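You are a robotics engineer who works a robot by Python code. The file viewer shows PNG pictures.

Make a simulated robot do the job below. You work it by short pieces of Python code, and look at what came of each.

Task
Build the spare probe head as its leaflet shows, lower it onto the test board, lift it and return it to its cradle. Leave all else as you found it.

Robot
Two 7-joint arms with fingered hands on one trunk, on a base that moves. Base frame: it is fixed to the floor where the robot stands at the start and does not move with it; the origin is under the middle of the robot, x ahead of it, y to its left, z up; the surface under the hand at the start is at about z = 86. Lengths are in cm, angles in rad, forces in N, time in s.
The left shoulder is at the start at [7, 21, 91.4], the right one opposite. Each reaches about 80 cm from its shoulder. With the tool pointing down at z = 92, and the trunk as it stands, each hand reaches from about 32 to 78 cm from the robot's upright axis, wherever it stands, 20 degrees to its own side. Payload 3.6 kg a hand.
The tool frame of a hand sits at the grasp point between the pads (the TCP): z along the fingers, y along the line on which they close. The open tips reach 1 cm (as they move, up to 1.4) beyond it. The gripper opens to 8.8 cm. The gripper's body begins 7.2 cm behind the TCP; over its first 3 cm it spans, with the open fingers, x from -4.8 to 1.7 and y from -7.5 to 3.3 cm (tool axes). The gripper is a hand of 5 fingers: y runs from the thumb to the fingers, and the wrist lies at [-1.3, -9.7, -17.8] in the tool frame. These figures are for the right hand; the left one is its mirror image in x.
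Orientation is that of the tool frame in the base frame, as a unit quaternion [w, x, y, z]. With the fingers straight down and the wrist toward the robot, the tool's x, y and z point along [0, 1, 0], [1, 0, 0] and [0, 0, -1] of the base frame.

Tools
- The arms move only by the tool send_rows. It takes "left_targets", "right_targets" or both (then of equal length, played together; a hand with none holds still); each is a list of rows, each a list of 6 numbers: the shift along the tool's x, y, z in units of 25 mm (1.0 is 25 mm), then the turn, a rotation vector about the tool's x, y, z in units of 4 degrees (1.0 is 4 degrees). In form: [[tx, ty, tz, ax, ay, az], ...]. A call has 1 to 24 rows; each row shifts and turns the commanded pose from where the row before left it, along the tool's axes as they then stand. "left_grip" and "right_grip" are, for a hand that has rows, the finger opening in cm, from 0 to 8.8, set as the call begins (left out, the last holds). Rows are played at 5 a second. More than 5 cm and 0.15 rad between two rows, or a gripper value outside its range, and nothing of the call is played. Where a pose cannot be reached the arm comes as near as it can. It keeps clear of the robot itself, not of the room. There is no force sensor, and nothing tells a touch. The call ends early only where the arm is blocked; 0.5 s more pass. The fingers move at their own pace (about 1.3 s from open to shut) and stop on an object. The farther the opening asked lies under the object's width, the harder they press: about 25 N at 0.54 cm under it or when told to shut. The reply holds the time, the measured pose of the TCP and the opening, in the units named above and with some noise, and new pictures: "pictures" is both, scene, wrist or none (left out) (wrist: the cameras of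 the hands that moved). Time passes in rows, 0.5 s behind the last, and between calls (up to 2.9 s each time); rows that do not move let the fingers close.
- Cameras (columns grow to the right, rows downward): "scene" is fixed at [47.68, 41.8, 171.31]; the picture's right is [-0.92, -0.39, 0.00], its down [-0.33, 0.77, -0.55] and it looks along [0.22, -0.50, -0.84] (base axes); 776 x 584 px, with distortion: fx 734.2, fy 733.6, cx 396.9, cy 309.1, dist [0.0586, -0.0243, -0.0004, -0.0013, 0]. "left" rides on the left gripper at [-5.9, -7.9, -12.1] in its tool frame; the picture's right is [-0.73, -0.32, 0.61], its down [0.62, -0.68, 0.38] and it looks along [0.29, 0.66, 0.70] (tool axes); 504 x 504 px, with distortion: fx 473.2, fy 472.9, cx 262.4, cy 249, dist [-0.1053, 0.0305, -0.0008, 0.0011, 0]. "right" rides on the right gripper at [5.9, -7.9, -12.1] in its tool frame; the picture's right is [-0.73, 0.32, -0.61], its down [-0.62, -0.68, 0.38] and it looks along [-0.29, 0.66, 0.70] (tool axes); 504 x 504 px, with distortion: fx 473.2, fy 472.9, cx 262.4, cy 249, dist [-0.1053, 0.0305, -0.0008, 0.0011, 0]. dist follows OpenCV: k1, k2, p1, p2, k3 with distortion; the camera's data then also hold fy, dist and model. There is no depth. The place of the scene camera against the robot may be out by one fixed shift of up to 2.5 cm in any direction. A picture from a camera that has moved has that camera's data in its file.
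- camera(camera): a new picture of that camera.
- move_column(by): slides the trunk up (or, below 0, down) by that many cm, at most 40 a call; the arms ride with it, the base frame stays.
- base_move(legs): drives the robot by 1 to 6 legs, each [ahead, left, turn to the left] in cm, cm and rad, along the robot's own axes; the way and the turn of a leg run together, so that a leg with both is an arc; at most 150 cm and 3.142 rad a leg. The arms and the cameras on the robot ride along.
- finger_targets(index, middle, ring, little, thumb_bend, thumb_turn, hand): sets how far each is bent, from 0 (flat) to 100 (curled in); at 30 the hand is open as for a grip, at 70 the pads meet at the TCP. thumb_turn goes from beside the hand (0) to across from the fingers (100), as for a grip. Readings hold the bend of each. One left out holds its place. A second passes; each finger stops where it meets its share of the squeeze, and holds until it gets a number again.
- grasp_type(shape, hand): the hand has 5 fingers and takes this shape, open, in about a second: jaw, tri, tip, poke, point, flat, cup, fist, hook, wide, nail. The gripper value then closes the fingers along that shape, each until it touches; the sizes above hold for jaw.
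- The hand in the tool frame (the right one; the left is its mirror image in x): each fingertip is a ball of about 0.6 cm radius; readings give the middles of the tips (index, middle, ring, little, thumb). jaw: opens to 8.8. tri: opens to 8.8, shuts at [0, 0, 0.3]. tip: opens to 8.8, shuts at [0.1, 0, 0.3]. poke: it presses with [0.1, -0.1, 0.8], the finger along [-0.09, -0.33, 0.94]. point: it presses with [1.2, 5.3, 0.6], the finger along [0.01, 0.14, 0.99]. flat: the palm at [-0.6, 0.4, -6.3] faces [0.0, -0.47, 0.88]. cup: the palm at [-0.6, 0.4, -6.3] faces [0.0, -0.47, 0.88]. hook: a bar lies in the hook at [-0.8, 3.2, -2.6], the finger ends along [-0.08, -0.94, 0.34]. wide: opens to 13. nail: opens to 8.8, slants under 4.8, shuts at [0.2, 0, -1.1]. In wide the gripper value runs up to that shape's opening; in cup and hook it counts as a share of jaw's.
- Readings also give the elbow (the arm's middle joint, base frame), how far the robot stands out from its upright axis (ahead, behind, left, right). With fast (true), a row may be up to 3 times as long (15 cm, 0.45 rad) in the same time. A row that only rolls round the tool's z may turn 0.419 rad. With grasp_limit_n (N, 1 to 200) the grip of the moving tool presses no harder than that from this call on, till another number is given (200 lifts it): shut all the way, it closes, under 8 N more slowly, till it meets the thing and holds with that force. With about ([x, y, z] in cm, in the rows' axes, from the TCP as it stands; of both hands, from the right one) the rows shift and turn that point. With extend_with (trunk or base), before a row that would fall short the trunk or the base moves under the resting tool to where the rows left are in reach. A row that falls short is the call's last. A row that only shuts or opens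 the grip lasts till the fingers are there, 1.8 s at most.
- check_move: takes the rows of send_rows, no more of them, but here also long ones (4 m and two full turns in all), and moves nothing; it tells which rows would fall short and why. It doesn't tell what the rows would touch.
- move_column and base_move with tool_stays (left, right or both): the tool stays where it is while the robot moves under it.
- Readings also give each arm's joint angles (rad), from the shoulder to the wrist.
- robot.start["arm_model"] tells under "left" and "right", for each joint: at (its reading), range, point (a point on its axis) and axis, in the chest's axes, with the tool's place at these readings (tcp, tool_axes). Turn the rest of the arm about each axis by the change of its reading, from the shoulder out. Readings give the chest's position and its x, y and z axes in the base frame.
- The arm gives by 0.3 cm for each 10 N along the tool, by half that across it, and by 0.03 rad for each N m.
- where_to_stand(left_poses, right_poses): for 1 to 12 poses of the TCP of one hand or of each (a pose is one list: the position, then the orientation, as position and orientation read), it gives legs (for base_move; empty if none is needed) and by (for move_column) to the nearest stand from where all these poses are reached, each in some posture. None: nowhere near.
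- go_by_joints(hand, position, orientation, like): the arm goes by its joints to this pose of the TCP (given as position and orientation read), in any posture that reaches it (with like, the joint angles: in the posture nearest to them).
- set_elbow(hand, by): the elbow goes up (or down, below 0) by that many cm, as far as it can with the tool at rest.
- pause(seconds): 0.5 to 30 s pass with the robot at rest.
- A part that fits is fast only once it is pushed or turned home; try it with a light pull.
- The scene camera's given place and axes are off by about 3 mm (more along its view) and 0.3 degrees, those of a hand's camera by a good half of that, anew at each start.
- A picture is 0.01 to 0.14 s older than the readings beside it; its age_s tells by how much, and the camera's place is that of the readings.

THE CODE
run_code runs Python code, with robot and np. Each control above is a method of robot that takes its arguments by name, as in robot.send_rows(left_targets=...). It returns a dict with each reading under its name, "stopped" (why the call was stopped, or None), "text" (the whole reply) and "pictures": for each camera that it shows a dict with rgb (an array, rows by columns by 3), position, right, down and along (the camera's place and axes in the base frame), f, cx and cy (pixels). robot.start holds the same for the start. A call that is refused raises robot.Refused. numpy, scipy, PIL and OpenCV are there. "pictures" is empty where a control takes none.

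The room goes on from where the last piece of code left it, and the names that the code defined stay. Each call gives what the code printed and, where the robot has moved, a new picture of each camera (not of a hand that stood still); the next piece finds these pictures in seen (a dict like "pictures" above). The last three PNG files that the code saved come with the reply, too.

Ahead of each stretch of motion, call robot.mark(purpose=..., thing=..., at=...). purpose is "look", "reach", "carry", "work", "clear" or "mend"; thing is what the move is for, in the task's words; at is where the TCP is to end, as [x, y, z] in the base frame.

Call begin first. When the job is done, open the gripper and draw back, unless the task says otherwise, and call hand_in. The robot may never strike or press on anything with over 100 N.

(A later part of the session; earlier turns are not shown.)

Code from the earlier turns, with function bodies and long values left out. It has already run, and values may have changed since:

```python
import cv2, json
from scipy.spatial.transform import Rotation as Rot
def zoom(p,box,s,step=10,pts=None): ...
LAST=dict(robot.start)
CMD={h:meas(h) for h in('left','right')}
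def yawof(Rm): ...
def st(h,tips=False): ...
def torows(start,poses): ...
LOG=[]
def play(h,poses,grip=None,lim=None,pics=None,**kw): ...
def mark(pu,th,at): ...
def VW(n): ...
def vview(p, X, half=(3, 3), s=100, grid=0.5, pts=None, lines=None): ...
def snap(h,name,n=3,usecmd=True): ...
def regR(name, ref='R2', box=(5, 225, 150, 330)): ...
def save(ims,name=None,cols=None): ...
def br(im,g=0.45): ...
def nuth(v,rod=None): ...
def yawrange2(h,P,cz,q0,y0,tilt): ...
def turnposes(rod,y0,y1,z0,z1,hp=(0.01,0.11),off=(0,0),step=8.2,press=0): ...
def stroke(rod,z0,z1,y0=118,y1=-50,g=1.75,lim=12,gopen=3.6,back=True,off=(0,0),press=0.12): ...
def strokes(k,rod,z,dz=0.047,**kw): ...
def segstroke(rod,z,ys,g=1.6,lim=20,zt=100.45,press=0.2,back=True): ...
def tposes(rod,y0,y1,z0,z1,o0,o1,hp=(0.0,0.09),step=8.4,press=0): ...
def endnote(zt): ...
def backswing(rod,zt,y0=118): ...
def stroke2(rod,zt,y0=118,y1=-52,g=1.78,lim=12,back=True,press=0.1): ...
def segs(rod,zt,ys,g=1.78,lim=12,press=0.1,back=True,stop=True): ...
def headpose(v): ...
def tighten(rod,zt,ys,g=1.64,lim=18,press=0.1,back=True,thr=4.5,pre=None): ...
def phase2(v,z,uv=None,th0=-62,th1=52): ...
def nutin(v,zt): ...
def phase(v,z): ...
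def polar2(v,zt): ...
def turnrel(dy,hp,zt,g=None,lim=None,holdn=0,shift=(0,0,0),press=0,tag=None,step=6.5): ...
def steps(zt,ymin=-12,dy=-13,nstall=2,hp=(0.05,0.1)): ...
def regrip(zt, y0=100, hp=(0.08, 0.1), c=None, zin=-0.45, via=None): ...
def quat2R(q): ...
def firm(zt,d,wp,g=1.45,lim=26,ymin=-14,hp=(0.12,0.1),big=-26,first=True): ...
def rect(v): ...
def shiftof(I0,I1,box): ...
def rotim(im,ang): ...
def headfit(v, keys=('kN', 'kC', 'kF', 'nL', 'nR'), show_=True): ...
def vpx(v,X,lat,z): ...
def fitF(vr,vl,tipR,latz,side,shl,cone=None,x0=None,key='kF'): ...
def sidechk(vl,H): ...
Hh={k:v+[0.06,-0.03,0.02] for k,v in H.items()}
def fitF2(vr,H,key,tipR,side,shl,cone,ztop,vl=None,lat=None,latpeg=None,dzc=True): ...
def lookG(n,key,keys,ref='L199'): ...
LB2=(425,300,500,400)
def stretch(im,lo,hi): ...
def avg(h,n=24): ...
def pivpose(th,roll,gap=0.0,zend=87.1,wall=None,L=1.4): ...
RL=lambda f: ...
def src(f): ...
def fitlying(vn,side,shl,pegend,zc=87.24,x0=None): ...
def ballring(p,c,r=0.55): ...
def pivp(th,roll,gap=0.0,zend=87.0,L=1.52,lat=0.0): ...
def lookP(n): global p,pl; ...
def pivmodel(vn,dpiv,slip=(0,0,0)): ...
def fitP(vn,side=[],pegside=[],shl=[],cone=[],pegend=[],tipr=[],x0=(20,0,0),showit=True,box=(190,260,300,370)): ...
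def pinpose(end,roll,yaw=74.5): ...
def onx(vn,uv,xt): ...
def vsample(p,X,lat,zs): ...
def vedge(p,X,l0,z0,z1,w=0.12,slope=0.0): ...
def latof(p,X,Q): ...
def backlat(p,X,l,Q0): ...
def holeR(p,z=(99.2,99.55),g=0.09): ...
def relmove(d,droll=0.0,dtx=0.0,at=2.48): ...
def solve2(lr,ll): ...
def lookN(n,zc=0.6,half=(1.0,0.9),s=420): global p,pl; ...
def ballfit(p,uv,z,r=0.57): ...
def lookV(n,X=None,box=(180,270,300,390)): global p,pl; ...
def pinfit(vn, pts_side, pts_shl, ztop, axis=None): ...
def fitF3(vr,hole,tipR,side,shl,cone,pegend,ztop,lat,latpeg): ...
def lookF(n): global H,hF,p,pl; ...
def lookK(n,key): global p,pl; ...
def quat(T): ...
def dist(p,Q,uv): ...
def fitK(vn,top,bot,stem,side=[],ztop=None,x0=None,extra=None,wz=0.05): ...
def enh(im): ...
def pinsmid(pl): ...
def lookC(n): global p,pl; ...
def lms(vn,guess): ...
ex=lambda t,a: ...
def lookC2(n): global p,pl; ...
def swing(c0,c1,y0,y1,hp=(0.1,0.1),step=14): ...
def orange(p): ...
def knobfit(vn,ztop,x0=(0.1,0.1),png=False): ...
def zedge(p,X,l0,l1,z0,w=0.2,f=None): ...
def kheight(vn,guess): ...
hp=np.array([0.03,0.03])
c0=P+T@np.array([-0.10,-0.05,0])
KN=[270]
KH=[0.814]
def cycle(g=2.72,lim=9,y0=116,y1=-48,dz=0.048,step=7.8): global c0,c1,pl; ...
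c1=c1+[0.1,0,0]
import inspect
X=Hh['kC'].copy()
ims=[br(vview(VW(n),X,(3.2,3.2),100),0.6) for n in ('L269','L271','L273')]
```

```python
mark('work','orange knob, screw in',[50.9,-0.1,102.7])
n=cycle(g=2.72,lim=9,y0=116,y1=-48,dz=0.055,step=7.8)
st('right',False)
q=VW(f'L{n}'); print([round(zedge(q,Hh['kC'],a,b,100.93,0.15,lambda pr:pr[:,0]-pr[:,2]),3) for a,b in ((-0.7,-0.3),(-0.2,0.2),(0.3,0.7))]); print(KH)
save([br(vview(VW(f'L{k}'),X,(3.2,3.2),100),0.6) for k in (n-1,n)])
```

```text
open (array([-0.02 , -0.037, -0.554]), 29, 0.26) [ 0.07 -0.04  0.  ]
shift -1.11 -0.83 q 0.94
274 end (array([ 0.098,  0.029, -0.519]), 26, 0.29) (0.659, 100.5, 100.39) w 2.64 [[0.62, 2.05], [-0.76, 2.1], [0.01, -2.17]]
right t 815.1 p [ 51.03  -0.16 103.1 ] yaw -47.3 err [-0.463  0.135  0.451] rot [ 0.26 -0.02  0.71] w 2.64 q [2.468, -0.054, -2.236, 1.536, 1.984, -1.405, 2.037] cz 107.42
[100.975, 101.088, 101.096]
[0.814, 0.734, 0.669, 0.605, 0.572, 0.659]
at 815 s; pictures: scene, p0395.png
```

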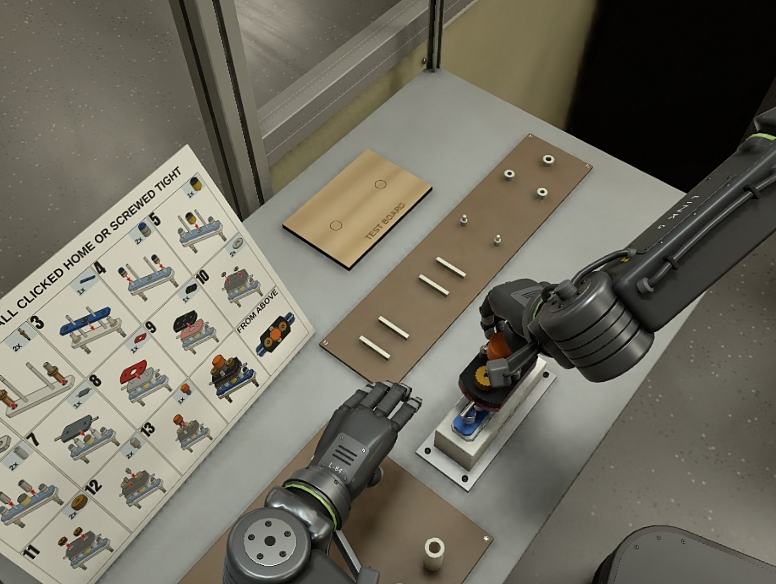

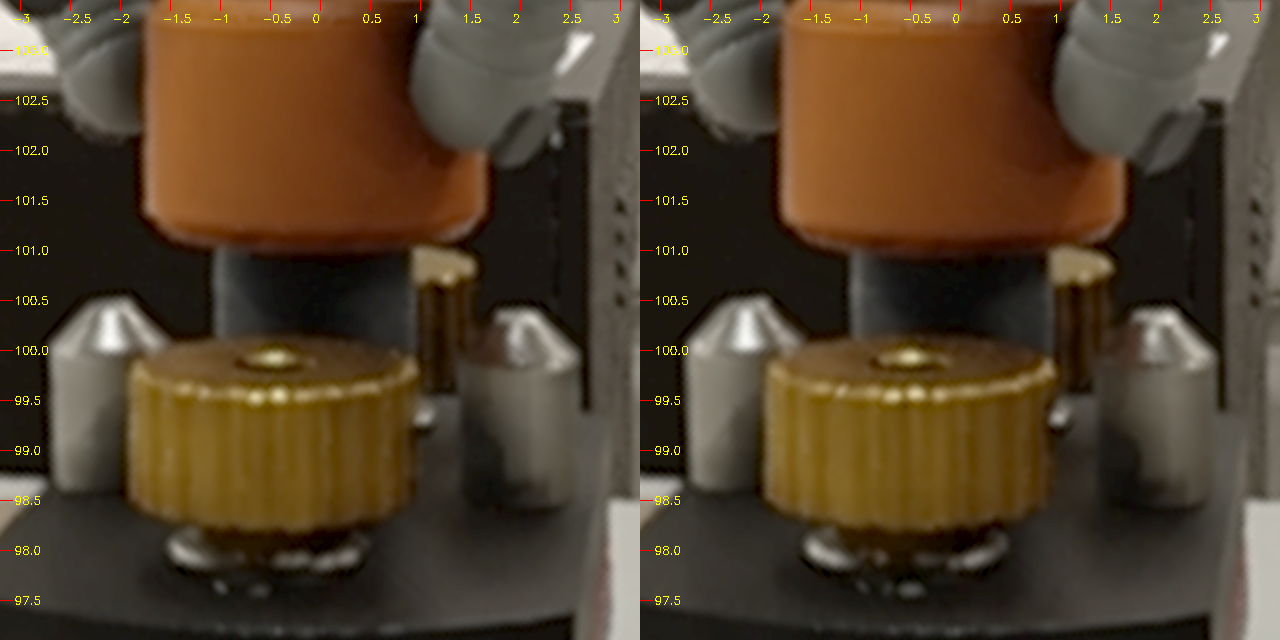

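```python
def prof(vn,l0,l1,zs,f):
    S_,_=vsample(VW(vn),Hh['kC'],np.linspace(l0,l1,25),zs); return f(S_.mean(1))
def pshift(vn,ref,l0,l1,z0,z1,f,rng=(-0.8,0.15)):
    zs=np.arange(z0,z1,0.005); a=prof(ref,l0,l1,zs,f); a=(a-a.mean())/a.std()
    zz=np.arange(z0+rng[0]-0.01,z1+rng[1]+0.01,0.005); b=prof(vn,l0,l1,zz,f); best=[]
    ds=np.arange(rng[0],rng[1],0.0025)
    for d in ds:
        c=np.interp(zs+d,zz,b); best.append(((c-c.mean())/c.std()*a).mean())
    i=int(np.argmax(best)); return round(float(ds[i]),3),round(best[i],3)
rb=lambda pr:pr[:,0]-pr[:,2]; sm=lambda pr:pr.sum(1)
def kh2(vn,ref='L269'):
    k=pshift(vn,ref,-0.6,0.5,101.0,101.6,rb); t=pshift(vn,ref,-1.0,0.5,103.1,103.8,sm,(-0.7,0.15))
    n_=pshift(vn,ref,-1.2,0.2,99.3,99.9,sm,(-0.2,0.2)); n2=pshift(vn,ref,-1.2,0.2,97.9,98.6,sm,(-0.2,0.2))
    return k,t,n_,n2,round(0.814+k[0]-(n_[0]+n2[0])/2,3)
for k in range(269,275): print(k,kh2(f'L{k}'))
```

```text
269 ((-0.0, np.float64(1.0)), (-0.0, np.float64(1.0)), (0.0, np.float64(1.0)), (0.0, np.float64(1.0)), 0.814)
270 ((-0.05, np.float64(1.0)), (-0.055, np.float64(0.988)), (0.0, np.float64(0.999)), (0.0, np.float64(0.988)), 0.764)
271 ((-0.115, np.float64(0.999)), (-0.125, np.float64(0.994)), (-0.012, np.float64(0.999)), (-0.012, np.float64(0.999)), 0.711)
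272 ((-0.183, np.float64(1.0)), (-0.178, np.float64(0.987)), (-0.012, np.float64(0.998)), (-0.01, np.float64(1.0)), 0.642)
273 ((-0.208, np.float64(0.999)), (-0.225, np.float64(0.991)), (-0.005, np.float64(0.999)), (0.0, np.float64(0.999)), 0.608)
274 ((-0.218, np.float64(0.998)), (-0.275, np.float64(0.998)), (0.008, np.float64(0.999)), (0.008, np.float64(1.0)), 0.588)
at 815 s; pictures: none, as the robot has not moved
```

```python
KH[-1]=0.814-0.275
mark('work','orange knob, screw in',[50.9,-0.1,102.6])
for i in range(2):
    n=cycle(g=2.72,lim=9,y0=116,y1=-48,dz=0.05,step=7.8)
    r=kh2(f'L{n}'); print(n,r); KH[-1]=0.814+r[1][0]-(r[2][0]+r[3][0])/2
    st('right',False)
    if KH[-2]-KH[-1]<0.03: break
print(KH)
save([br(vview(VW(f'L{k}'),X+[0,0,0.6],(3.2,3.4),100),0.6) for k in (274,n-1,n)])
```

```text
open (array([ 0.035, -0.003, -0.584]), 33, 0.31) [ 0.01 -0.03  0.  ]
shift -1.56 -0.04 q 0.93
275 end (array([ 0.109,  0.071, -0.543]), 26, 0.47) (0.619, 100.49, 100.41) w 2.94 [[0.7, 2.1], [-0.77, 2.08], [0.01, -2.07]]
275 ((-0.253, np.float64(0.996)), (-0.32, np.float64(0.994)), (0.015, np.float64(0.999)), (0.02, np.float64(0.997)), 0.543)
right t 826.1 p [ 50.92  -0.03 103.02] yaw -47.4 err [-0.573  0.265  0.421] rot [-0.08  0.21  0.56] w 2.94 q [2.464, -0.059, -2.234, 1.529, 1.988, -1.415, 2.032] cz 107.35
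open (array([ 0.121, -0.101, -0.43 ]), 32, 0.25) [-0.02 -0.16  0.  ]
shift -2.0 -0.25 q 0.93
276 end (array([ 0.124, -0.007, -0.497]), 27, 0.54) (0.548, 100.47, 100.38) w 2.78 [[0.66, 1.95], [-0.85, 2.04], [0.01, -2.03]]
276 ((-0.355, np.float64(0.997)), (-0.408, np.float64(0.986)), (-0.01, np.float64(0.999)), (-0.012, np.float64(0.999)), 0.47)
right t 836.4 p [ 51.07  -0.05 103.04] yaw -47.1 err [-0.423  0.245  0.491] rot [0.13 0.3  0.92] w 2.78 q [2.461, -0.052, -2.232, 1.532, 1.983, -1.412, 2.028] cz 107.54
[0.814, 0.734, 0.669, 0.605, 0.572, 0.5389999999999999, 0.4764999999999999, 0.417]
at 836 s; pictures: scene, p0396.png
```

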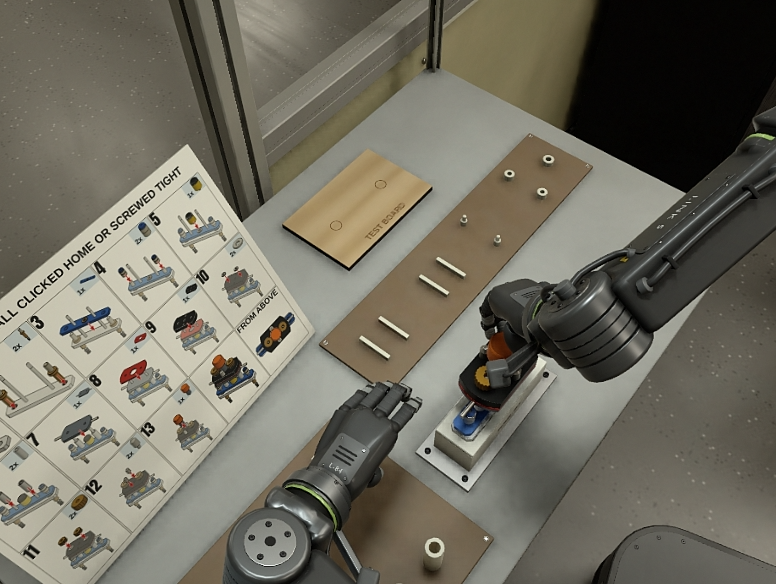

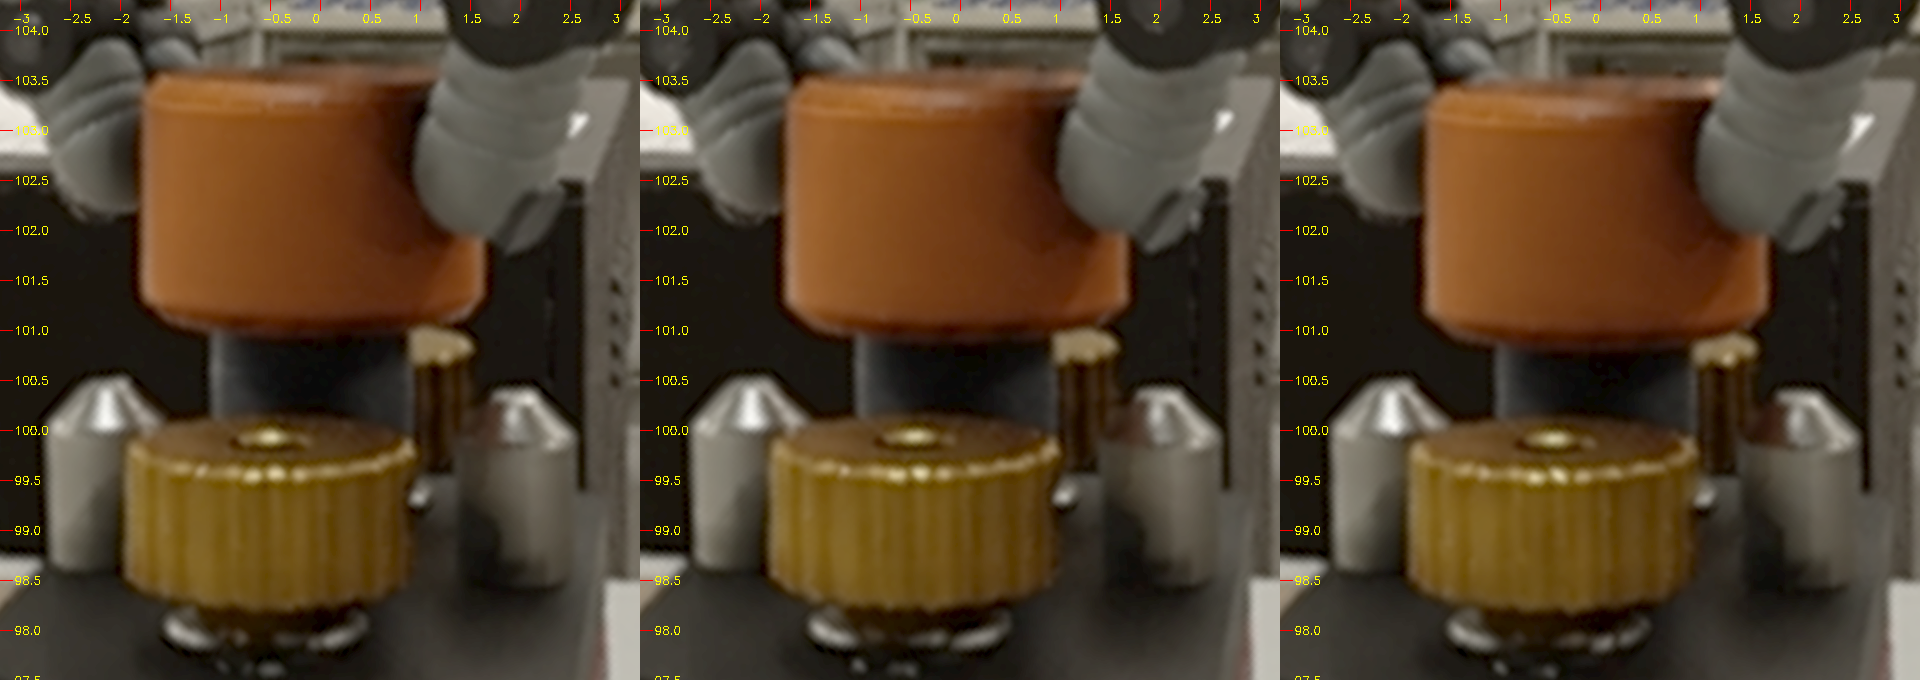

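```python
def regrip(g=2.72,lim=9,y0=116):
    global c0,CS
    ya=yawof(CMD['right'][1]); cs=CMD['right'][0]+CMD['right'][1]@np.r_[hp,0]; c0=np.r_[c0[:2],cs[2]]
    play('right',[CMD['right']]+swing(cs,c0+[-0.1,0,0],ya,y0,hp),grip=3.75,lim=30,fast=True)
    n=KN[0]; KN[0]+=1; snap('right',f'Ro{n}',3); zt=103.8+KH[-1]-0.85; o=knobfit(f'Ro{n}',zt); T=CMD['right'][1]; d=T@np.r_[o[0][:2]-hp,0]; print('open',o,d.round(2))
    snap('left',f'Lo{n}',12,usecmd=False); regR(f'Lo{n}',ref='L199',box=LB2); print(' open',kh2(f'Lo{n}'))
    assert np.linalg.norm(d)<0.5
    CS=c0+[-0.1,0,0]+d*0.9
    play('right',[(CS-T@np.r_[hp,0],T)]*3,grip=g,lim=lim)
def turn(y1,dz=0.05,step=7.8,g=None,lim=None,Y0=116,Y1=-48):
    ya=yawof(CMD['right'][1]); ca=CMD['right'][0]+CMD['right'][1]@np.r_[hp,0]; ce=np.r_[c1[:2],CS[2]-dz]; cb=CS+(ce-CS)*(Y0-y1)/(Y0-Y1)
    play('right',swing(ca,cb,ya,y1,hp,step=step),grip=g,lim=lim)
    n=KN[0]; KN[0]+=1; snap('right',f'R{n}',3); snap('left',f'L{n}',12,usecmd=False); regR(f'L{n}',ref='L199',box=LB2); r=kh2(f'L{n}'); k=0.814+r[1][0]-(r[2][0]+r[3][0])/2
    ft=np.array(LAST['right_fingertips'])[[0,1,4]]
    print(n,'y',y1,'k %.3f'%k,[(a,float(b)) for a,b in r[:4]],'w',LAST['right_gripper_width'],ft[:,:2].tolist(),knobfit(f'R{n}',103.8+KH[-1]-0.85)); st('right',False)
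    return n,k,ft
mark('work','orange knob, screw in',[50.9,-0.1,102.5])
regrip()
for y in (61,6,-48):
    n,k,ft=turn(y)
    if abs(ft[0,0]-0.65)>0.4 or abs(ft[2,0])>0.4: print('fingers shifted'); break
KH.append(k)
```

```text
open (array([ 0.166, -0.15 , -0.562]), 33, 0.49) [-0.04 -0.22  0.  ]
shift -2.15 -0.28 q 0.92
 open ((-0.368, np.float64(0.998)), (-0.218, np.float64(0.969)), (-0.012, np.float64(0.909)), (-0.012, np.float64(0.997)), 0.458)
shift -0.81 -0.61 q 0.95
278 y 61 k 0.082 [(-0.343, 0.998), (-0.7, 0.601), (0.028, 0.96), (0.035, 0.998)] w 2.85 [[0.68, 1.94], [-0.69, 2.08], [0.15, -2.11]] (array([ 0.177,  0.049, -0.461]), 34, 0.46)
right t 844.1 p [ 50.97  -0.3  103.11] yaw 62.1 err [-0.472  0.17   0.578] rot [ 0.22 -0.06  1.12] w 2.85 q [2.295, 0.463, -2.108, 1.7, 2.276, -0.716, -0.134] cz 107.41
shift -1.03 0.02 q 0.96
279 y 6 k 0.578 [(-0.358, 0.996), (-0.215, 0.964), (0.023, 0.998), (0.02, 0.999)] w 2.84 [[0.64, 1.91], [-0.7, 2.04], [0.02, -2.09]] (array([ 0.093, -0.03 , -0.455]), 32, 0.43)
right t 846.5 p [ 50.96  -0.09 103.18] yaw 7.2 err [-0.496  0.306  0.665] rot [0.24 0.09 1.22] w 2.84 q [2.484, 0.257, -2.201, 1.833, 1.723, -0.897, 1.346] cz 107.41
shift -1.69 0.05 q 0.95
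280 y -48 k 0.559 [(-0.393, 0.997), (-0.248, 0.898), (0.005, 0.999), (0.008, 0.999)] w 2.74 [[0.64, 1.91], [-0.65, 2.13], [0.05, -2.04]] (array([-0.017, -0.015, -0.451]), 24, 0.61)
right t 848.7 p [ 51.12  -0.09 103.14] yaw -46.9 err [-0.373  0.205  0.641] rot [-0.17 -0.19  1.07] w 2.74 q [2.461, -0.058, -2.231, 1.529, 1.976, -1.414, 2.033] cz 107.58
at 849 s; pictures: scene
```

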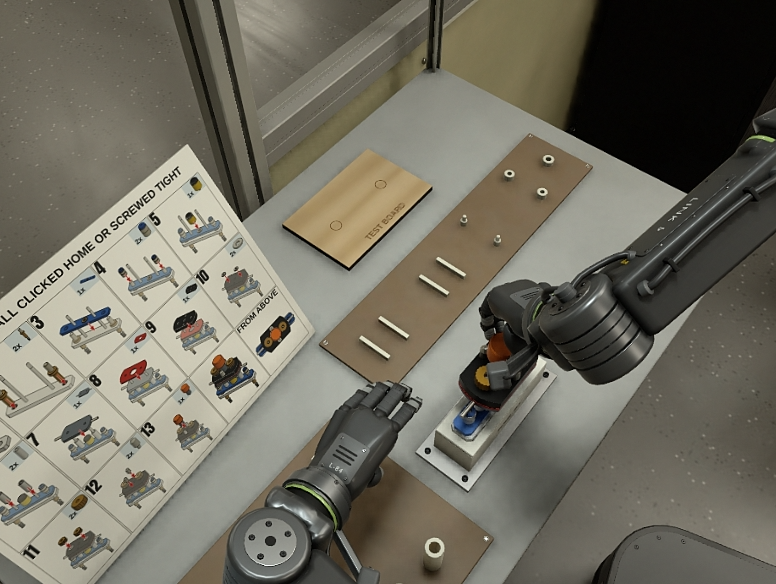

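```python
save([br(vview(VW(k),X+[0,0,0.6],(3.0,3.4),80),0.6) for k in ('L276','Lo277','L278','L279','L280')],cols=3)
print(type(LOG),len(LOG)); 
for l in LOG[-14:]:
    print(l if not isinstance(l,dict) else {k:(np.round(v,2).tolist() if isinstance(v,(np.ndarray,list)) else v) for k,v in l.items() if k in('time','right_position','right_orientation','right_gripper_width','chest_position')})
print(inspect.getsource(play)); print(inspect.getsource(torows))
```

```text
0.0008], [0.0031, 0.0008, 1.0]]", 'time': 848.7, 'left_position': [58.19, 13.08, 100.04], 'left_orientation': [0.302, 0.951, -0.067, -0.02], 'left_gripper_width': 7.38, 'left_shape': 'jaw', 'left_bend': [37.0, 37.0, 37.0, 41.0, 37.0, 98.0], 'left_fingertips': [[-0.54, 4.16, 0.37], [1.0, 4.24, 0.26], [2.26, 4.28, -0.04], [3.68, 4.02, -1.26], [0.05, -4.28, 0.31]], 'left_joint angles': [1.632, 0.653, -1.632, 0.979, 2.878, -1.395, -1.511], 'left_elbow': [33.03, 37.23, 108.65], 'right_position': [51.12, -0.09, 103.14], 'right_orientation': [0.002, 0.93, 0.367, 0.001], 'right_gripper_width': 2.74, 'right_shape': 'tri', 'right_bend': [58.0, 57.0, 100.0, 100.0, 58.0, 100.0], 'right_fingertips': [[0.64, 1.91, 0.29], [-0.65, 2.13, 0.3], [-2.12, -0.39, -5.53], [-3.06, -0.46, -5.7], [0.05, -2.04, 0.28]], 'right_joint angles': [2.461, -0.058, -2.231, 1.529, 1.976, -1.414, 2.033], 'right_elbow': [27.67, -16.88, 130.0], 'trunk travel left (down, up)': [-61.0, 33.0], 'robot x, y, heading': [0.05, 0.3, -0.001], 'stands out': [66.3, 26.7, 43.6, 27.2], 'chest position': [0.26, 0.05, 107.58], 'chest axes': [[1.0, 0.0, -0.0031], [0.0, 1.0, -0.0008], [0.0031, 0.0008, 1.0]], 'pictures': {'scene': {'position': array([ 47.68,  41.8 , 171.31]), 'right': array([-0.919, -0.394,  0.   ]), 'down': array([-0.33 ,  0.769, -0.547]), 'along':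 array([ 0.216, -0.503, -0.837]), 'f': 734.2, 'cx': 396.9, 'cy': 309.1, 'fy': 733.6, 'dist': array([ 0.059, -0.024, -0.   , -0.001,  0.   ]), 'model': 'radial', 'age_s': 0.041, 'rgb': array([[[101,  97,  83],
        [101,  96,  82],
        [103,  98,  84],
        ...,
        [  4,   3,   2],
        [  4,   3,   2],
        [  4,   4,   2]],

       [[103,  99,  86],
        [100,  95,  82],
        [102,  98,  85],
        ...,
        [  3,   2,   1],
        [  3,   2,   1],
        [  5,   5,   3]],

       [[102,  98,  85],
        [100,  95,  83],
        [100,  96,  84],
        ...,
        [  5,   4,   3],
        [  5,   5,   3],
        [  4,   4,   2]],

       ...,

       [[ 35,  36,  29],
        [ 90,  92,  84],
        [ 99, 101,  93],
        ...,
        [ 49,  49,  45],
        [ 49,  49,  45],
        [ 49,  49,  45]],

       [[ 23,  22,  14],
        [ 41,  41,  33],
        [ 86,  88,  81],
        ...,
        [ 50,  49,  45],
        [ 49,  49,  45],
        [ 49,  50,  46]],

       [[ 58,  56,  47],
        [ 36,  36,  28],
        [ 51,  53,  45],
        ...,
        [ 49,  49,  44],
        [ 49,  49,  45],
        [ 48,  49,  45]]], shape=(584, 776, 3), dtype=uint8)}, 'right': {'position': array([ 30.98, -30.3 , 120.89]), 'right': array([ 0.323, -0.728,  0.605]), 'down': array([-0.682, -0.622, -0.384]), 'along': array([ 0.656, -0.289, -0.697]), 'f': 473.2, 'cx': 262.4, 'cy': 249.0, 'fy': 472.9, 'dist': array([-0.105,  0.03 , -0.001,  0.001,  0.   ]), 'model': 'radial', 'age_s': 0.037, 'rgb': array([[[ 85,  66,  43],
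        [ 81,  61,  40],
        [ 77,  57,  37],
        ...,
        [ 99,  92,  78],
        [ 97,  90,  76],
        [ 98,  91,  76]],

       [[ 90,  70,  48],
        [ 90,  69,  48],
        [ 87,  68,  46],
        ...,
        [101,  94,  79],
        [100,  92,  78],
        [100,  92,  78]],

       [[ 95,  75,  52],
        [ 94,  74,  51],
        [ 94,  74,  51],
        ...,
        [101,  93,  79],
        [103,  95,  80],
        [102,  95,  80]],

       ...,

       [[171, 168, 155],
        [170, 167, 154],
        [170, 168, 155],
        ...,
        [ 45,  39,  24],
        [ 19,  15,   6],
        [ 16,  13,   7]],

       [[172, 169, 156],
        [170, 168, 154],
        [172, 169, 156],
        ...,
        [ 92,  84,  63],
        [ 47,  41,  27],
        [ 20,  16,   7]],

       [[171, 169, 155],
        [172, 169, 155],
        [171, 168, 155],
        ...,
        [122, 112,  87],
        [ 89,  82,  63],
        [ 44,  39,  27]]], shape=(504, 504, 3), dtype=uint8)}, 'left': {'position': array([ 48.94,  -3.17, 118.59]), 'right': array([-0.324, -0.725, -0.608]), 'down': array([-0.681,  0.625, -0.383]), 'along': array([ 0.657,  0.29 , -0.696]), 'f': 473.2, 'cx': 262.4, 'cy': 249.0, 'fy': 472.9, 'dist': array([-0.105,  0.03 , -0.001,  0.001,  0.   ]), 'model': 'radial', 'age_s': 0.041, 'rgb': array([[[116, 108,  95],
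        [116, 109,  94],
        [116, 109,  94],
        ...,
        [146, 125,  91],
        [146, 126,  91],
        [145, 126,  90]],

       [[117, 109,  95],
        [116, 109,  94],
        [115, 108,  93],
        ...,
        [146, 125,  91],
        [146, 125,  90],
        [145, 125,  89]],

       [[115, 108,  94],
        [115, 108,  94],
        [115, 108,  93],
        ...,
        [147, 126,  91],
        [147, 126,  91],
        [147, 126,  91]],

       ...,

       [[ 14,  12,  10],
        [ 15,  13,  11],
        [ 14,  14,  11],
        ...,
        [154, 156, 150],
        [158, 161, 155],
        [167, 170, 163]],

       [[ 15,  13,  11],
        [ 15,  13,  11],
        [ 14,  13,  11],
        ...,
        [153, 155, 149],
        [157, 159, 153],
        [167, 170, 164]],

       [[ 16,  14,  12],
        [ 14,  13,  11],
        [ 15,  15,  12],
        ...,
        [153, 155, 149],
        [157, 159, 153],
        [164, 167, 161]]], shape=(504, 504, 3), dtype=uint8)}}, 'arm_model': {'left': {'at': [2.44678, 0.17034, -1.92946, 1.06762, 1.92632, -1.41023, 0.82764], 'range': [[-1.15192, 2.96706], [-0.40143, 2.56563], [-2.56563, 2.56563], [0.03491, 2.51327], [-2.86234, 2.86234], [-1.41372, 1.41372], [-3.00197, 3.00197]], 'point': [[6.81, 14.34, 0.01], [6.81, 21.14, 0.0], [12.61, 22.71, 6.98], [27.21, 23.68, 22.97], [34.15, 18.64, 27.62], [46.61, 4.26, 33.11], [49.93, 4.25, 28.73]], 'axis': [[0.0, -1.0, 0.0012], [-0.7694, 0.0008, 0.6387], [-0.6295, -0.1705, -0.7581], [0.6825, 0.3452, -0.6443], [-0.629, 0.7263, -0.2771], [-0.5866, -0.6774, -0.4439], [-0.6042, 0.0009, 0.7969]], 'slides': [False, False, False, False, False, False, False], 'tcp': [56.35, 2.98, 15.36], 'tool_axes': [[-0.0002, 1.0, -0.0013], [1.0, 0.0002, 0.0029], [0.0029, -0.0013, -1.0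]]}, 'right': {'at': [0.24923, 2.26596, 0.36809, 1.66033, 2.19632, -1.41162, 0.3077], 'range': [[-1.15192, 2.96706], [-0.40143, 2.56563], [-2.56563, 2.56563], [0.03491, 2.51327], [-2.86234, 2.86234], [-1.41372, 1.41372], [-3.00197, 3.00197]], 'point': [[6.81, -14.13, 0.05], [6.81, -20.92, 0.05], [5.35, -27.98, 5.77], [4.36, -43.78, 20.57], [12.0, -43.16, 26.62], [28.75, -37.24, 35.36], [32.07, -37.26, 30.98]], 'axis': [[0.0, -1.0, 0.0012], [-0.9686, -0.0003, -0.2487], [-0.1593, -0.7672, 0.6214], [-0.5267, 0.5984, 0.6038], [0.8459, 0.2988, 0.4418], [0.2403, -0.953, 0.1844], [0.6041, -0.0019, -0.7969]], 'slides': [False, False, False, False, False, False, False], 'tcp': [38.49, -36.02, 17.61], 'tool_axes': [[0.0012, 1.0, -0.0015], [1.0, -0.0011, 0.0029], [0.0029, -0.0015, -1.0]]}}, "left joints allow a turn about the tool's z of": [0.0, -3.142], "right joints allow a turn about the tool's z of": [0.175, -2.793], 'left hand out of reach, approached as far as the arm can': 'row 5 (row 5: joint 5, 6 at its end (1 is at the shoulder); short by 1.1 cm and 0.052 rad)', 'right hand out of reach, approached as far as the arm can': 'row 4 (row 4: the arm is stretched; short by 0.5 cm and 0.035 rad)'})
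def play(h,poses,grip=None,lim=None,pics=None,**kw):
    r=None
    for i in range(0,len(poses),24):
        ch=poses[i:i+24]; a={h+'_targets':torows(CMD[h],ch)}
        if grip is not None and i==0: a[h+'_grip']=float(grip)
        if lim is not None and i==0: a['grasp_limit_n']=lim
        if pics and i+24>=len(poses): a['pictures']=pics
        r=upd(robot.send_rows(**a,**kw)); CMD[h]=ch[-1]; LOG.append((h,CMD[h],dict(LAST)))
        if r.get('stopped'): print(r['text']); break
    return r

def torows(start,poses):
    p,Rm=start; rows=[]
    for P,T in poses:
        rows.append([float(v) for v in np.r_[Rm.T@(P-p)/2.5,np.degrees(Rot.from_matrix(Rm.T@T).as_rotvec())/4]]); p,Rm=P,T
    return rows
at 849 s; pictures: p0397.png
```

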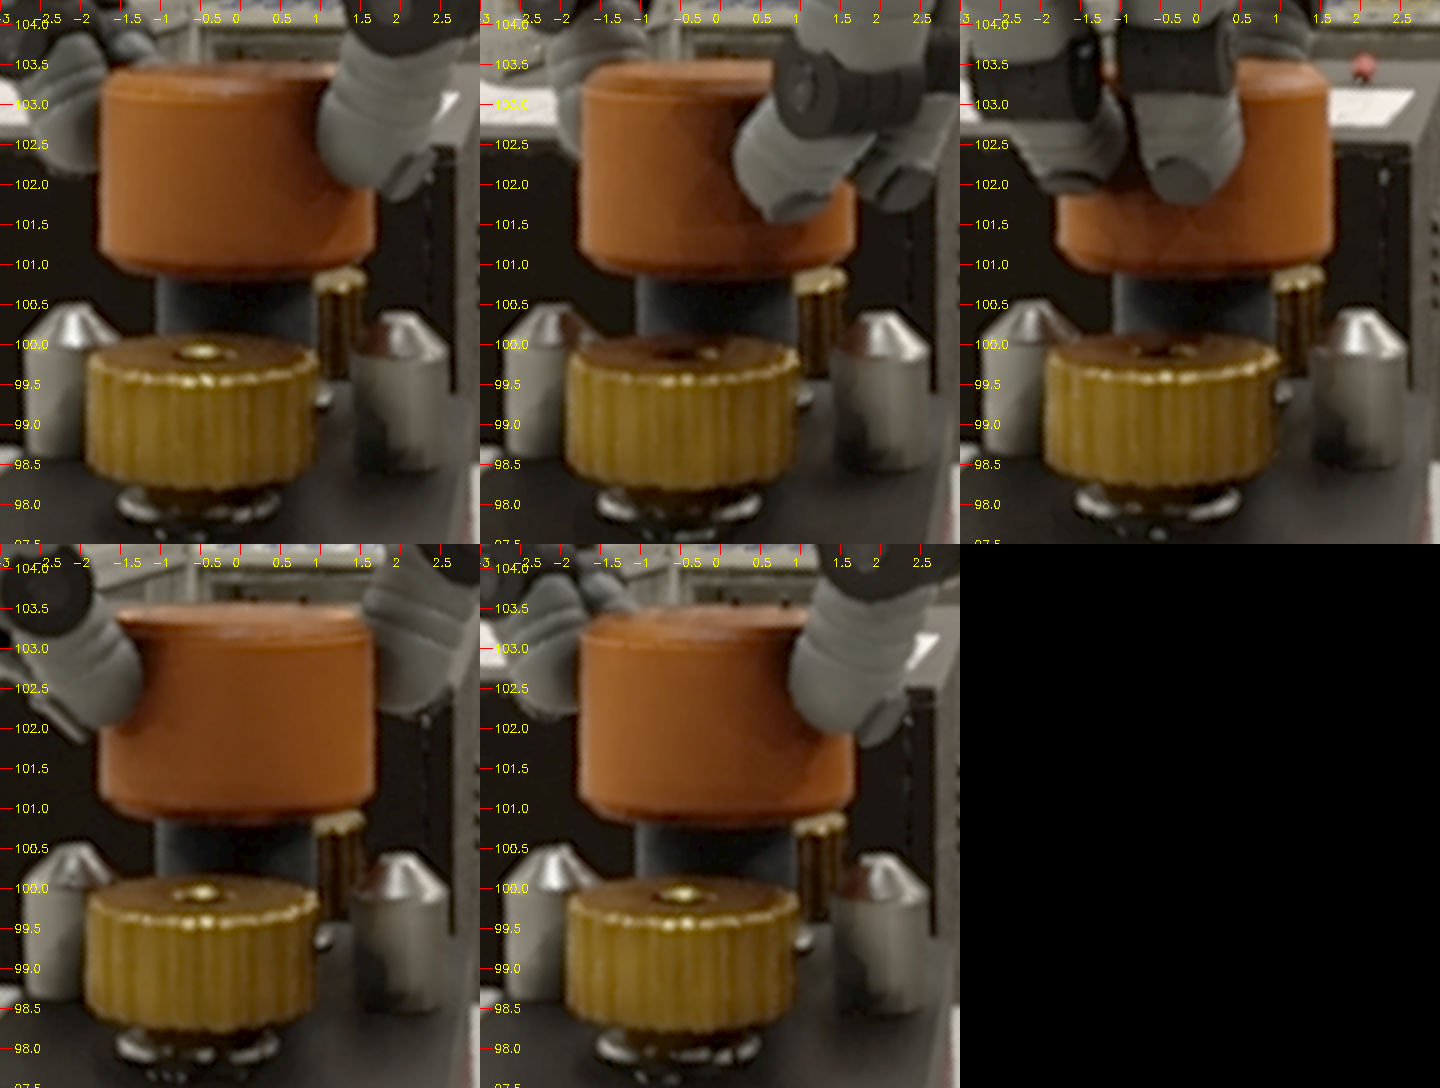

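```python
for h,(P,T),L in LOG[-24:]:
    if h!='right': continue
    Tm=Rot.from_quat(np.roll(L['right_orientation'],-1)).as_matrix()
    print(L['time'],'yaw %.0f'%yawof(T),'z %.2f'%P[2],(np.array(L['right_position'])-P).round(2),np.degrees(Rot.from_matrix(Tm@T.T).as_rotvec()).round(2),L['right_gripper_width'],L['chest position'],L['robot x, y, heading'])
```

```text
771.1 yaw -48 z 102.89 [-0.45  0.15  0.06] [0.21 0.08 0.2 ] 2.82 [0.35, 0.11, 107.43] [0.05, 0.3, -0.001]
775.4 yaw 116 z 102.89 [-0.46  0.12  0.1 ] [0.15 0.39 0.13] 3.62 [0.31, 0.08, 107.47] [0.05, 0.3, -0.001]
777.0 yaw 116 z 102.89 [-0.31  0.16  0.35] [0.06 0.25 0.02] 2.77 [0.34, 0.06, 107.48] [0.05, 0.3, -0.001]
782.1 yaw -48 z 102.84 [-0.57  0.12  0.35] [-0.02  0.36  0.56] 2.79 [0.33, 0.29, 107.36] [0.05, 0.3, -0.001]
786.4 yaw 116 z 102.84 [-0.43  0.21  0.48] [0.17 0.27 0.24] 3.54 [0.4, 0.09, 107.3] [0.05, 0.3, -0.001]
788.0 yaw 116 z 102.84 [-0.43  0.22  0.44] [0.17 0.27 0.13] 2.75 [0.45, 0.09, 107.3] [0.05, 0.3, -0.001]
793.1 yaw -48 z 102.77 [-0.53  0.22  0.31] [-0.19  0.17  0.45] 2.61 [0.39, 0.09, 107.44] [0.05, 0.3, -0.001]
797.3 yaw 116 z 102.77 [-0.55  0.24  0.29] [0.03 0.36 0.13] 3.67 [0.26, 0.09, 107.47] [0.05, 0.3, -0.001]
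798.9 yaw 116 z 102.77 [-0.46  0.19  0.34] [ 0.25 -0.06  0.6 ] 2.79 [0.29, 0.09, 107.47] [0.05, 0.3, -0.001]
804.1 yaw -48 z 102.70 [-0.6   0.19  0.41] [0.17 0.19 0.56] 2.65 [0.33, 0.13, 107.37] [0.05, 0.3, -0.001]
808.3 yaw 116 z 102.70 [-0.59  0.2   0.46] [0.17 0.27 0.6 ] 3.55 [0.36, 0.08, 107.4] [0.05, 0.3, -0.001]
809.9 yaw 116 z 102.70 [-0.5   0.2   0.46] [0.09 0.14 0.46] 2.88 [0.37, 0.07, 107.4] [0.05, 0.3, -0.001]
815.1 yaw -48 z 102.65 [-0.46  0.13  0.45] [ 0.26 -0.02  0.71] 2.64 [0.34, 0.13, 107.42] [0.05, 0.3, -0.001]
819.3 yaw 116 z 102.65 [-0.64  0.11  0.32] [0.45 0.1  0.71] 3.61 [0.35, 0.07, 107.36] [0.05, 0.3, -0.001]
820.9 yaw 116 z 102.65 [-0.56  0.14  0.37] [0.22 0.05 0.6 ] 2.81 [0.39, 0.07, 107.36] [0.05, 0.3, -0.001]
826.1 yaw -48 z 102.60 [-0.57  0.26  0.42] [-0.08  0.21  0.56] 2.94 [0.33, 0.08, 107.35] [0.05, 0.3, -0.001]
830.0 yaw 116 z 102.60 [-0.5   0.19  0.59] [0.03 0.36 0.71] 3.69 [0.34, 0.1, 107.39] [0.05, 0.3, -0.001]
831.2 yaw 116 z 102.60 [-0.35  0.27  0.43] [-0.08  0.34  0.6 ] 3.05 [0.39, 0.07, 107.39] [0.05, 0.3, -0.001]
836.4 yaw -48 z 102.55 [-0.42  0.24  0.49] [0.13 0.3  0.92] 2.78 [0.34, 0.22, 107.54] [0.05, 0.3, -0.001]
840.6 yaw 116 z 102.55 [-0.53  0.3   0.37] [0.06 0.25 0.82] 3.67 [0.42, 0.05, 107.18] [0.05, 0.3, -0.001]
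841.7 yaw 116 z 102.55 [-0.27  0.34  0.42] [-0.05  0.22  0.71] 3.08 [0.44, 0.05, 107.18] [0.05, 0.3, -0.001]
844.1 yaw 61 z 102.53 [-0.47  0.17  0.58] [ 0.22 -0.06  1.12] 2.85 [0.44, 0.05, 107.41] [0.05, 0.3, -0.001]
846.5 yaw 6 z 102.52 [-0.5   0.31  0.66] [0.24 0.09 1.22] 2.84 [0.39, 0.03, 107.41] [0.05, 0.3, -0.001]
848.7 yaw -48 z 102.50 [-0.37  0.2   0.64] [-0.17 -0.19  1.07] 2.74 [0.26, 0.05, 107.58] [0.05, 0.3, -0.001]
at 849 s; pictures: none, as the robot has not moved
```

```python
def patch(vn,l0,l1,z0,z1):
    S_,_=vsample(VW(vn),Hh['kC'],np.arange(l0,l1,0.02),np.arange(z0,z1,0.02)); return S_
def m2(vn,ref,box,f,rl=0.2,rz=(-0.7,0.1)):
    l0,l1,z0,z1=box; a=f(patch(ref,*box)).astype(np.float32); b=f(patch(vn,l0-rl,l1+rl+0.001,z0+rz[0],z1+rz[1]+0.001)).astype(np.float32)
    r=cv2.matchTemplate(b,a,cv2.TM_CCOEFF_NORMED); i,j=np.unravel_index(r.argmax(),r.shape)
    def sub(v,k): return k+(0.5*(v[k-1]-v[k+1])/(v[k-1]-2*v[k]+v[k+1]) if 0<k<len(v)-1 else 0)
    return np.array([sub(r[i],j)*0.02-rl,sub(r[:,j],i)*0.02+rz[0],r.max()])
og=lambda S_:np.clip(S_[...,0]-S_[...,2],0,14); gy=lambda S_:S_.sum(2)
def kh3(vn,ref='L269'):
    k=m2(vn,ref,(-2.0,-0.3,101.05,101.9),og); n_=m2(vn,ref,(-2.1,0.8,97.9,99.8),gy,0.3,(-0.2,0.2))
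    return round(0.814+k[1]-n_[1],3),k.round(3).tolist(),n_.round(3).tolist()
for k in ['L%d'%i for i in range(269,277)]+['Lo277','L278','L279','L280']: print(k,kh3(k))
```

```text
L269 (np.float64(0.814), [-0.0, -0.0, 1.0], [-0.0, 0.0, 1.0])
L270 (np.float64(0.768), [-0.06, -0.044, 0.988], [-0.051, 0.003, 0.944])
L271 (np.float64(0.724), [0.005, -0.104, 0.993], [0.009, -0.014, 0.975])
L272 (np.float64(0.664), [-0.002, -0.163, 0.986], [-0.006, -0.013, 0.959])
L273 (np.float64(0.613), [0.003, -0.207, 0.981], [0.011, -0.005, 0.972])
L274 (np.float64(0.561), [-0.032, -0.246, 0.985], [-0.021, 0.007, 0.965])
L275 (np.float64(0.509), [0.003, -0.291, 0.98], [0.021, 0.014, 0.968])
L276 (np.float64(0.453), [0.009, -0.373, 0.983], [0.01, -0.012, 0.966])
Lo277 (np.float64(0.461), [0.003, -0.365, 0.982], [0.012, -0.013, 0.917])
L278 (np.float64(0.442), [-0.024, -0.345, 0.983], [-0.005, 0.027, 0.921])
L279 (np.float64(0.429), [0.0, -0.364, 0.977], [0.004, 0.021, 0.958])
L280 (np.float64(0.413), [-0.009, -0.396, 0.971], [0.011, 0.005, 0.979])
at 849 s; pictures: none, as the robot has not moved
```

```python
KH[:]=[0.814,0.768,0.724,0.664,0.613,0.561,0.509,0.453,0.413]
def yerr():
    Tm=Rot.from_quat(np.roll(LAST['right_orientation'],-1)).as_matrix(); return np.degrees(Rot.from_matrix(Tm@CMD['right'][1].T).as_rotvec()).round(2)
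def regrip(g=2.72,lim=9,y0=116,n_hold=3):
    global c0,CS
    ya=yawof(CMD['right'][1]); cs=CMD['right'][0]+CMD['right'][1]@np.r_[hp,0]; c0=np.r_[c0[:2],cs[2]]
    play('right',[CMD['right']]+swing(cs,c0+[-0.1,-0.1,0],ya,y0,hp),grip=3.75,lim=30,fast=True)
    n=KN[0]; KN[0]+=1; snap('right',f'Ro{n}',3); zt=103.8+KH[-1]-0.85; o=knobfit(f'Ro{n}',zt); T=CMD['right'][1]; d=T@np.r_[o[0][:2]-hp,0]; print('open',o,d.round(2),yerr())
    snap('left',f'Lo{n}',12,usecmd=False); regR(f'Lo{n}',ref='L199',box=LB2); print(' open',kh3(f'Lo{n}'))
    assert np.linalg.norm(d)<0.5
    CS=c0+[-0.1,-0.1,0]+d*0.9
    play('right',[(CS-T@np.r_[hp,0],T)]*n_hold,grip=g,lim=lim)
def turn(y1,dz=0.05,step=7.8,g=None,lim=None,Y0=116,Y1=-48):
    ya=yawof(CMD['right'][1]); ca=CMD['right'][0]+CMD['right'][1]@np.r_[hp,0]; ce=np.r_[c1[:2]+[0,-0.1],CS[2]-dz]; cb=CS+(ce-CS)*(Y0-y1)/(Y0-Y1)
    play('right',swing(ca,cb,ya,y1,hp,step=step),grip=g,lim=lim)
    n=KN[0]; KN[0]+=1; snap('right',f'R{n}',3); snap('left',f'L{n}',12,usecmd=False); regR(f'L{n}',ref='L199',box=LB2); r=kh3(f'L{n}'); k=float(r[0])
    ft=np.array(LAST['right_fingertips'])[[0,1,4]]
    print(n,'y',y1,r,'w',LAST['right_gripper_width'],ft[:,:2].tolist(),knobfit(f'R{n}',103.8+KH[-1]-0.85),yerr())
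    return n,k,ft
mark('work','orange knob, screw in',[50.9,-0.1,102.5])
regrip()
for y in (34,-48):
    n,k,ft=turn(y,dz=0.08)
    if abs(ft[0,0]-0.65)>0.4 or abs(ft[2,0])>0.4: print('fingers shifted'); break
KH.append(k)
save([br(vview(VW(f'L{k}'),X+[0,0,0.6],(3.0,3.4),80),0.6) for k in (280,n-1,n)],cols=3)
```

```text
open (array([ 0.072, -0.068, -0.469]), 33, 0.6) [ 0.01 -0.11  0.  ] [0.31 0.19 1.07]
shift -1.54 0.27 q 0.92
 open (np.float64(0.417), [-0.008, -0.396, 0.978], [0.003, 0.001, 0.927])
shift -0.94 -0.25 q 0.96
282 y 34 (np.float64(0.415), [0.122, -0.353, 0.983], [0.117, 0.046, 0.93]) w 2.64 [[0.66, 2.01], [-0.64, 1.79], [-0.13, -2.13]] (array([ 0.569, -0.161, -0.499]), 34, 0.63) [ 0.26 -0.01  1.08]
shift -1.41 -0.09 q 0.94
283 y -48 (np.float64(0.412), [-0.039, -0.406, 0.975], [-0.023, -0.004, 0.984]) w 2.73 [[0.62, 1.98], [-0.67, 2.05], [0.04, -2.22]] (array([ 0.215, -0.068, -0.476]), 27, 0.74) [-0.04  0.11  1.18]
at 860 s; pictures: scene, p0398.png
```

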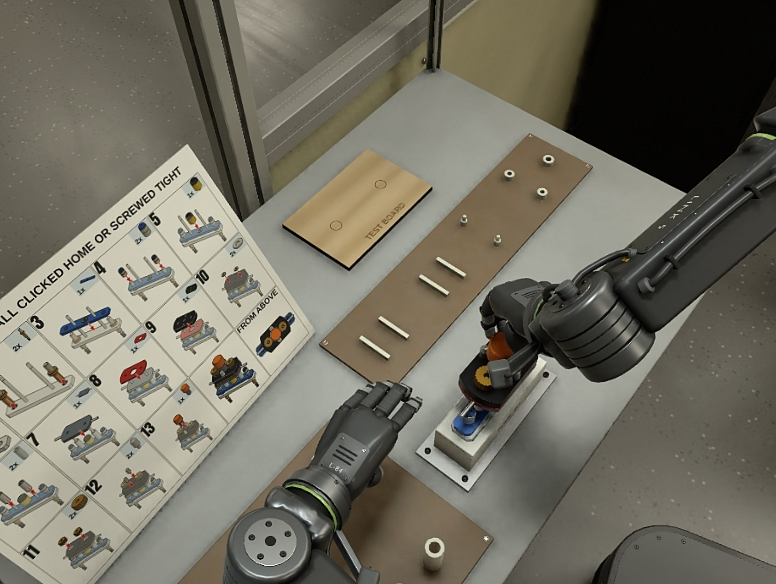

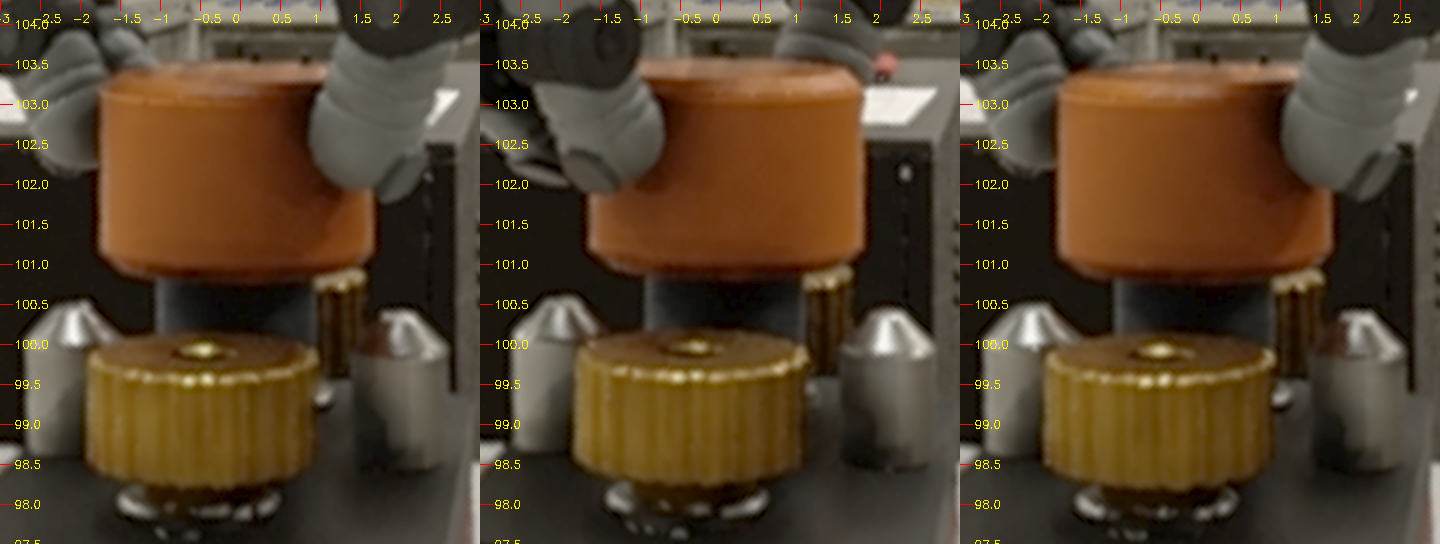

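```python
mark('work','orange knob, screw tight',[50.9,-0.1,102.6])
ya=yawof(CMD['right'][1]); cs=CMD['right'][0]+CMD['right'][1]@np.r_[hp,0]; print(cs)
ce=np.r_[51.45,-0.28,cs[2]-0.1]
play('right',[CMD['right']]+swing(cs,ce,ya,30,hp),grip=3.75,lim=30,fast=True)
n=KN[0]; KN[0]+=1; snap('right',f'Ro{n}',4); o=knobfit(f'Ro{n}',103.36,png=True); T=CMD['right'][1]; d=T@np.r_[o[0][:2]-hp,0]; print('open',o,d.round(2),yerr())
snap('left',f'Lo{n}',12,usecmd=False); regR(f'Lo{n}',ref='L199',box=LB2); print(' open',kh3(f'Lo{n}')); st('right',True)
assert np.linalg.norm(d)<0.5
CS=ce+d*0.9
play('right',[(CS-T@np.r_[hp,0],T)]*5,grip=2.3,lim=22)
def obs():
    n=KN[0]; KN[0]+=1; snap('right',f'R{n}',3); snap('left',f'L{n}',12,usecmd=False); regR(f'L{n}',ref='L199',box=LB2); r=kh3(f'L{n}')
    ft=np.array(LAST['right_fingertips'])[[0,1,4]]
    print(n,'y %.0f'%yawof(CMD['right'][1]),r,'w',LAST['right_gripper_width'],ft.tolist(),knobfit(f'R{n}',103.36),yerr(),(np.array(LAST['right_position'])-CMD['right'][0]).round(2))
    return n
n0=obs()
play('right',swing(CS,CS,30,8,hp,step=4.5))
n1=obs()
save([br(vview(VW(f'L{k}'),X+[0,0,0.6],(3.0,3.4),80),0.6) for k in (n0,n1)],cols=3)
```

```text
[ 51.536  -0.397 102.419]
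open (array([ 0.051, -0.087, -0.648]), 31, 0.67) [-0.11 -0.04  0.  ] [-0.04  0.16  0.92]
shift -1.29 -0.19 q 0.95
 open (np.float64(0.415), [-0.007, -0.389, 0.966], [0.014, 0.01, 0.931])
right t 864.1 p [ 51.04  -0.07 102.87] yaw 30.9 err [-0.399  0.251  0.551] rot [-0.04  0.16  0.92] w 3.64 q [2.283, 0.443, -2.004, 1.827, 1.689, -0.874, 0.855] cz 107.4
  tips [[0.84, 2.4, 0.37], [-0.7, 2.46, 0.25], [-2.12, -0.61, -4.64], [-3.11, -0.77, -5.23], [0.0, -2.47, 0.32]] bend [53.0, 53.0, 95.0, 97.0, 54.0, 100.0]
shift -0.94 -0.66 q 0.94
285 y 30 (np.float64(0.406), [-0.023, -0.396, 0.974], [-0.011, 0.012, 0.935]) w 2.37 [[0.76, 1.93, 0.37], [-0.71, 1.92, 0.35], [-0.05, -2.0, 0.17]] (array([ 0.143, -0.028, -0.694]), 32, 0.61) [-0.04  0.16  1.02] [-0.47  0.23  0.61]
shift -2.14 -1.38 q 0.95
286 y 8 (np.float64(0.366), [-0.037, -0.411, 0.975], [-0.023, 0.037, 0.944]) w 2.45 [[0.77, 1.76, 0.42], [-0.73, 2.01, 0.38], [-0.04, -1.91, 0.31]] (array([-0.174, -0.064, -0.617]), 28, 0.72) [0.14 0.33 1.08] [-0.34  0.39  0.66]
at 868 s; pictures: scene, right, p0399.png, p0400.png
```

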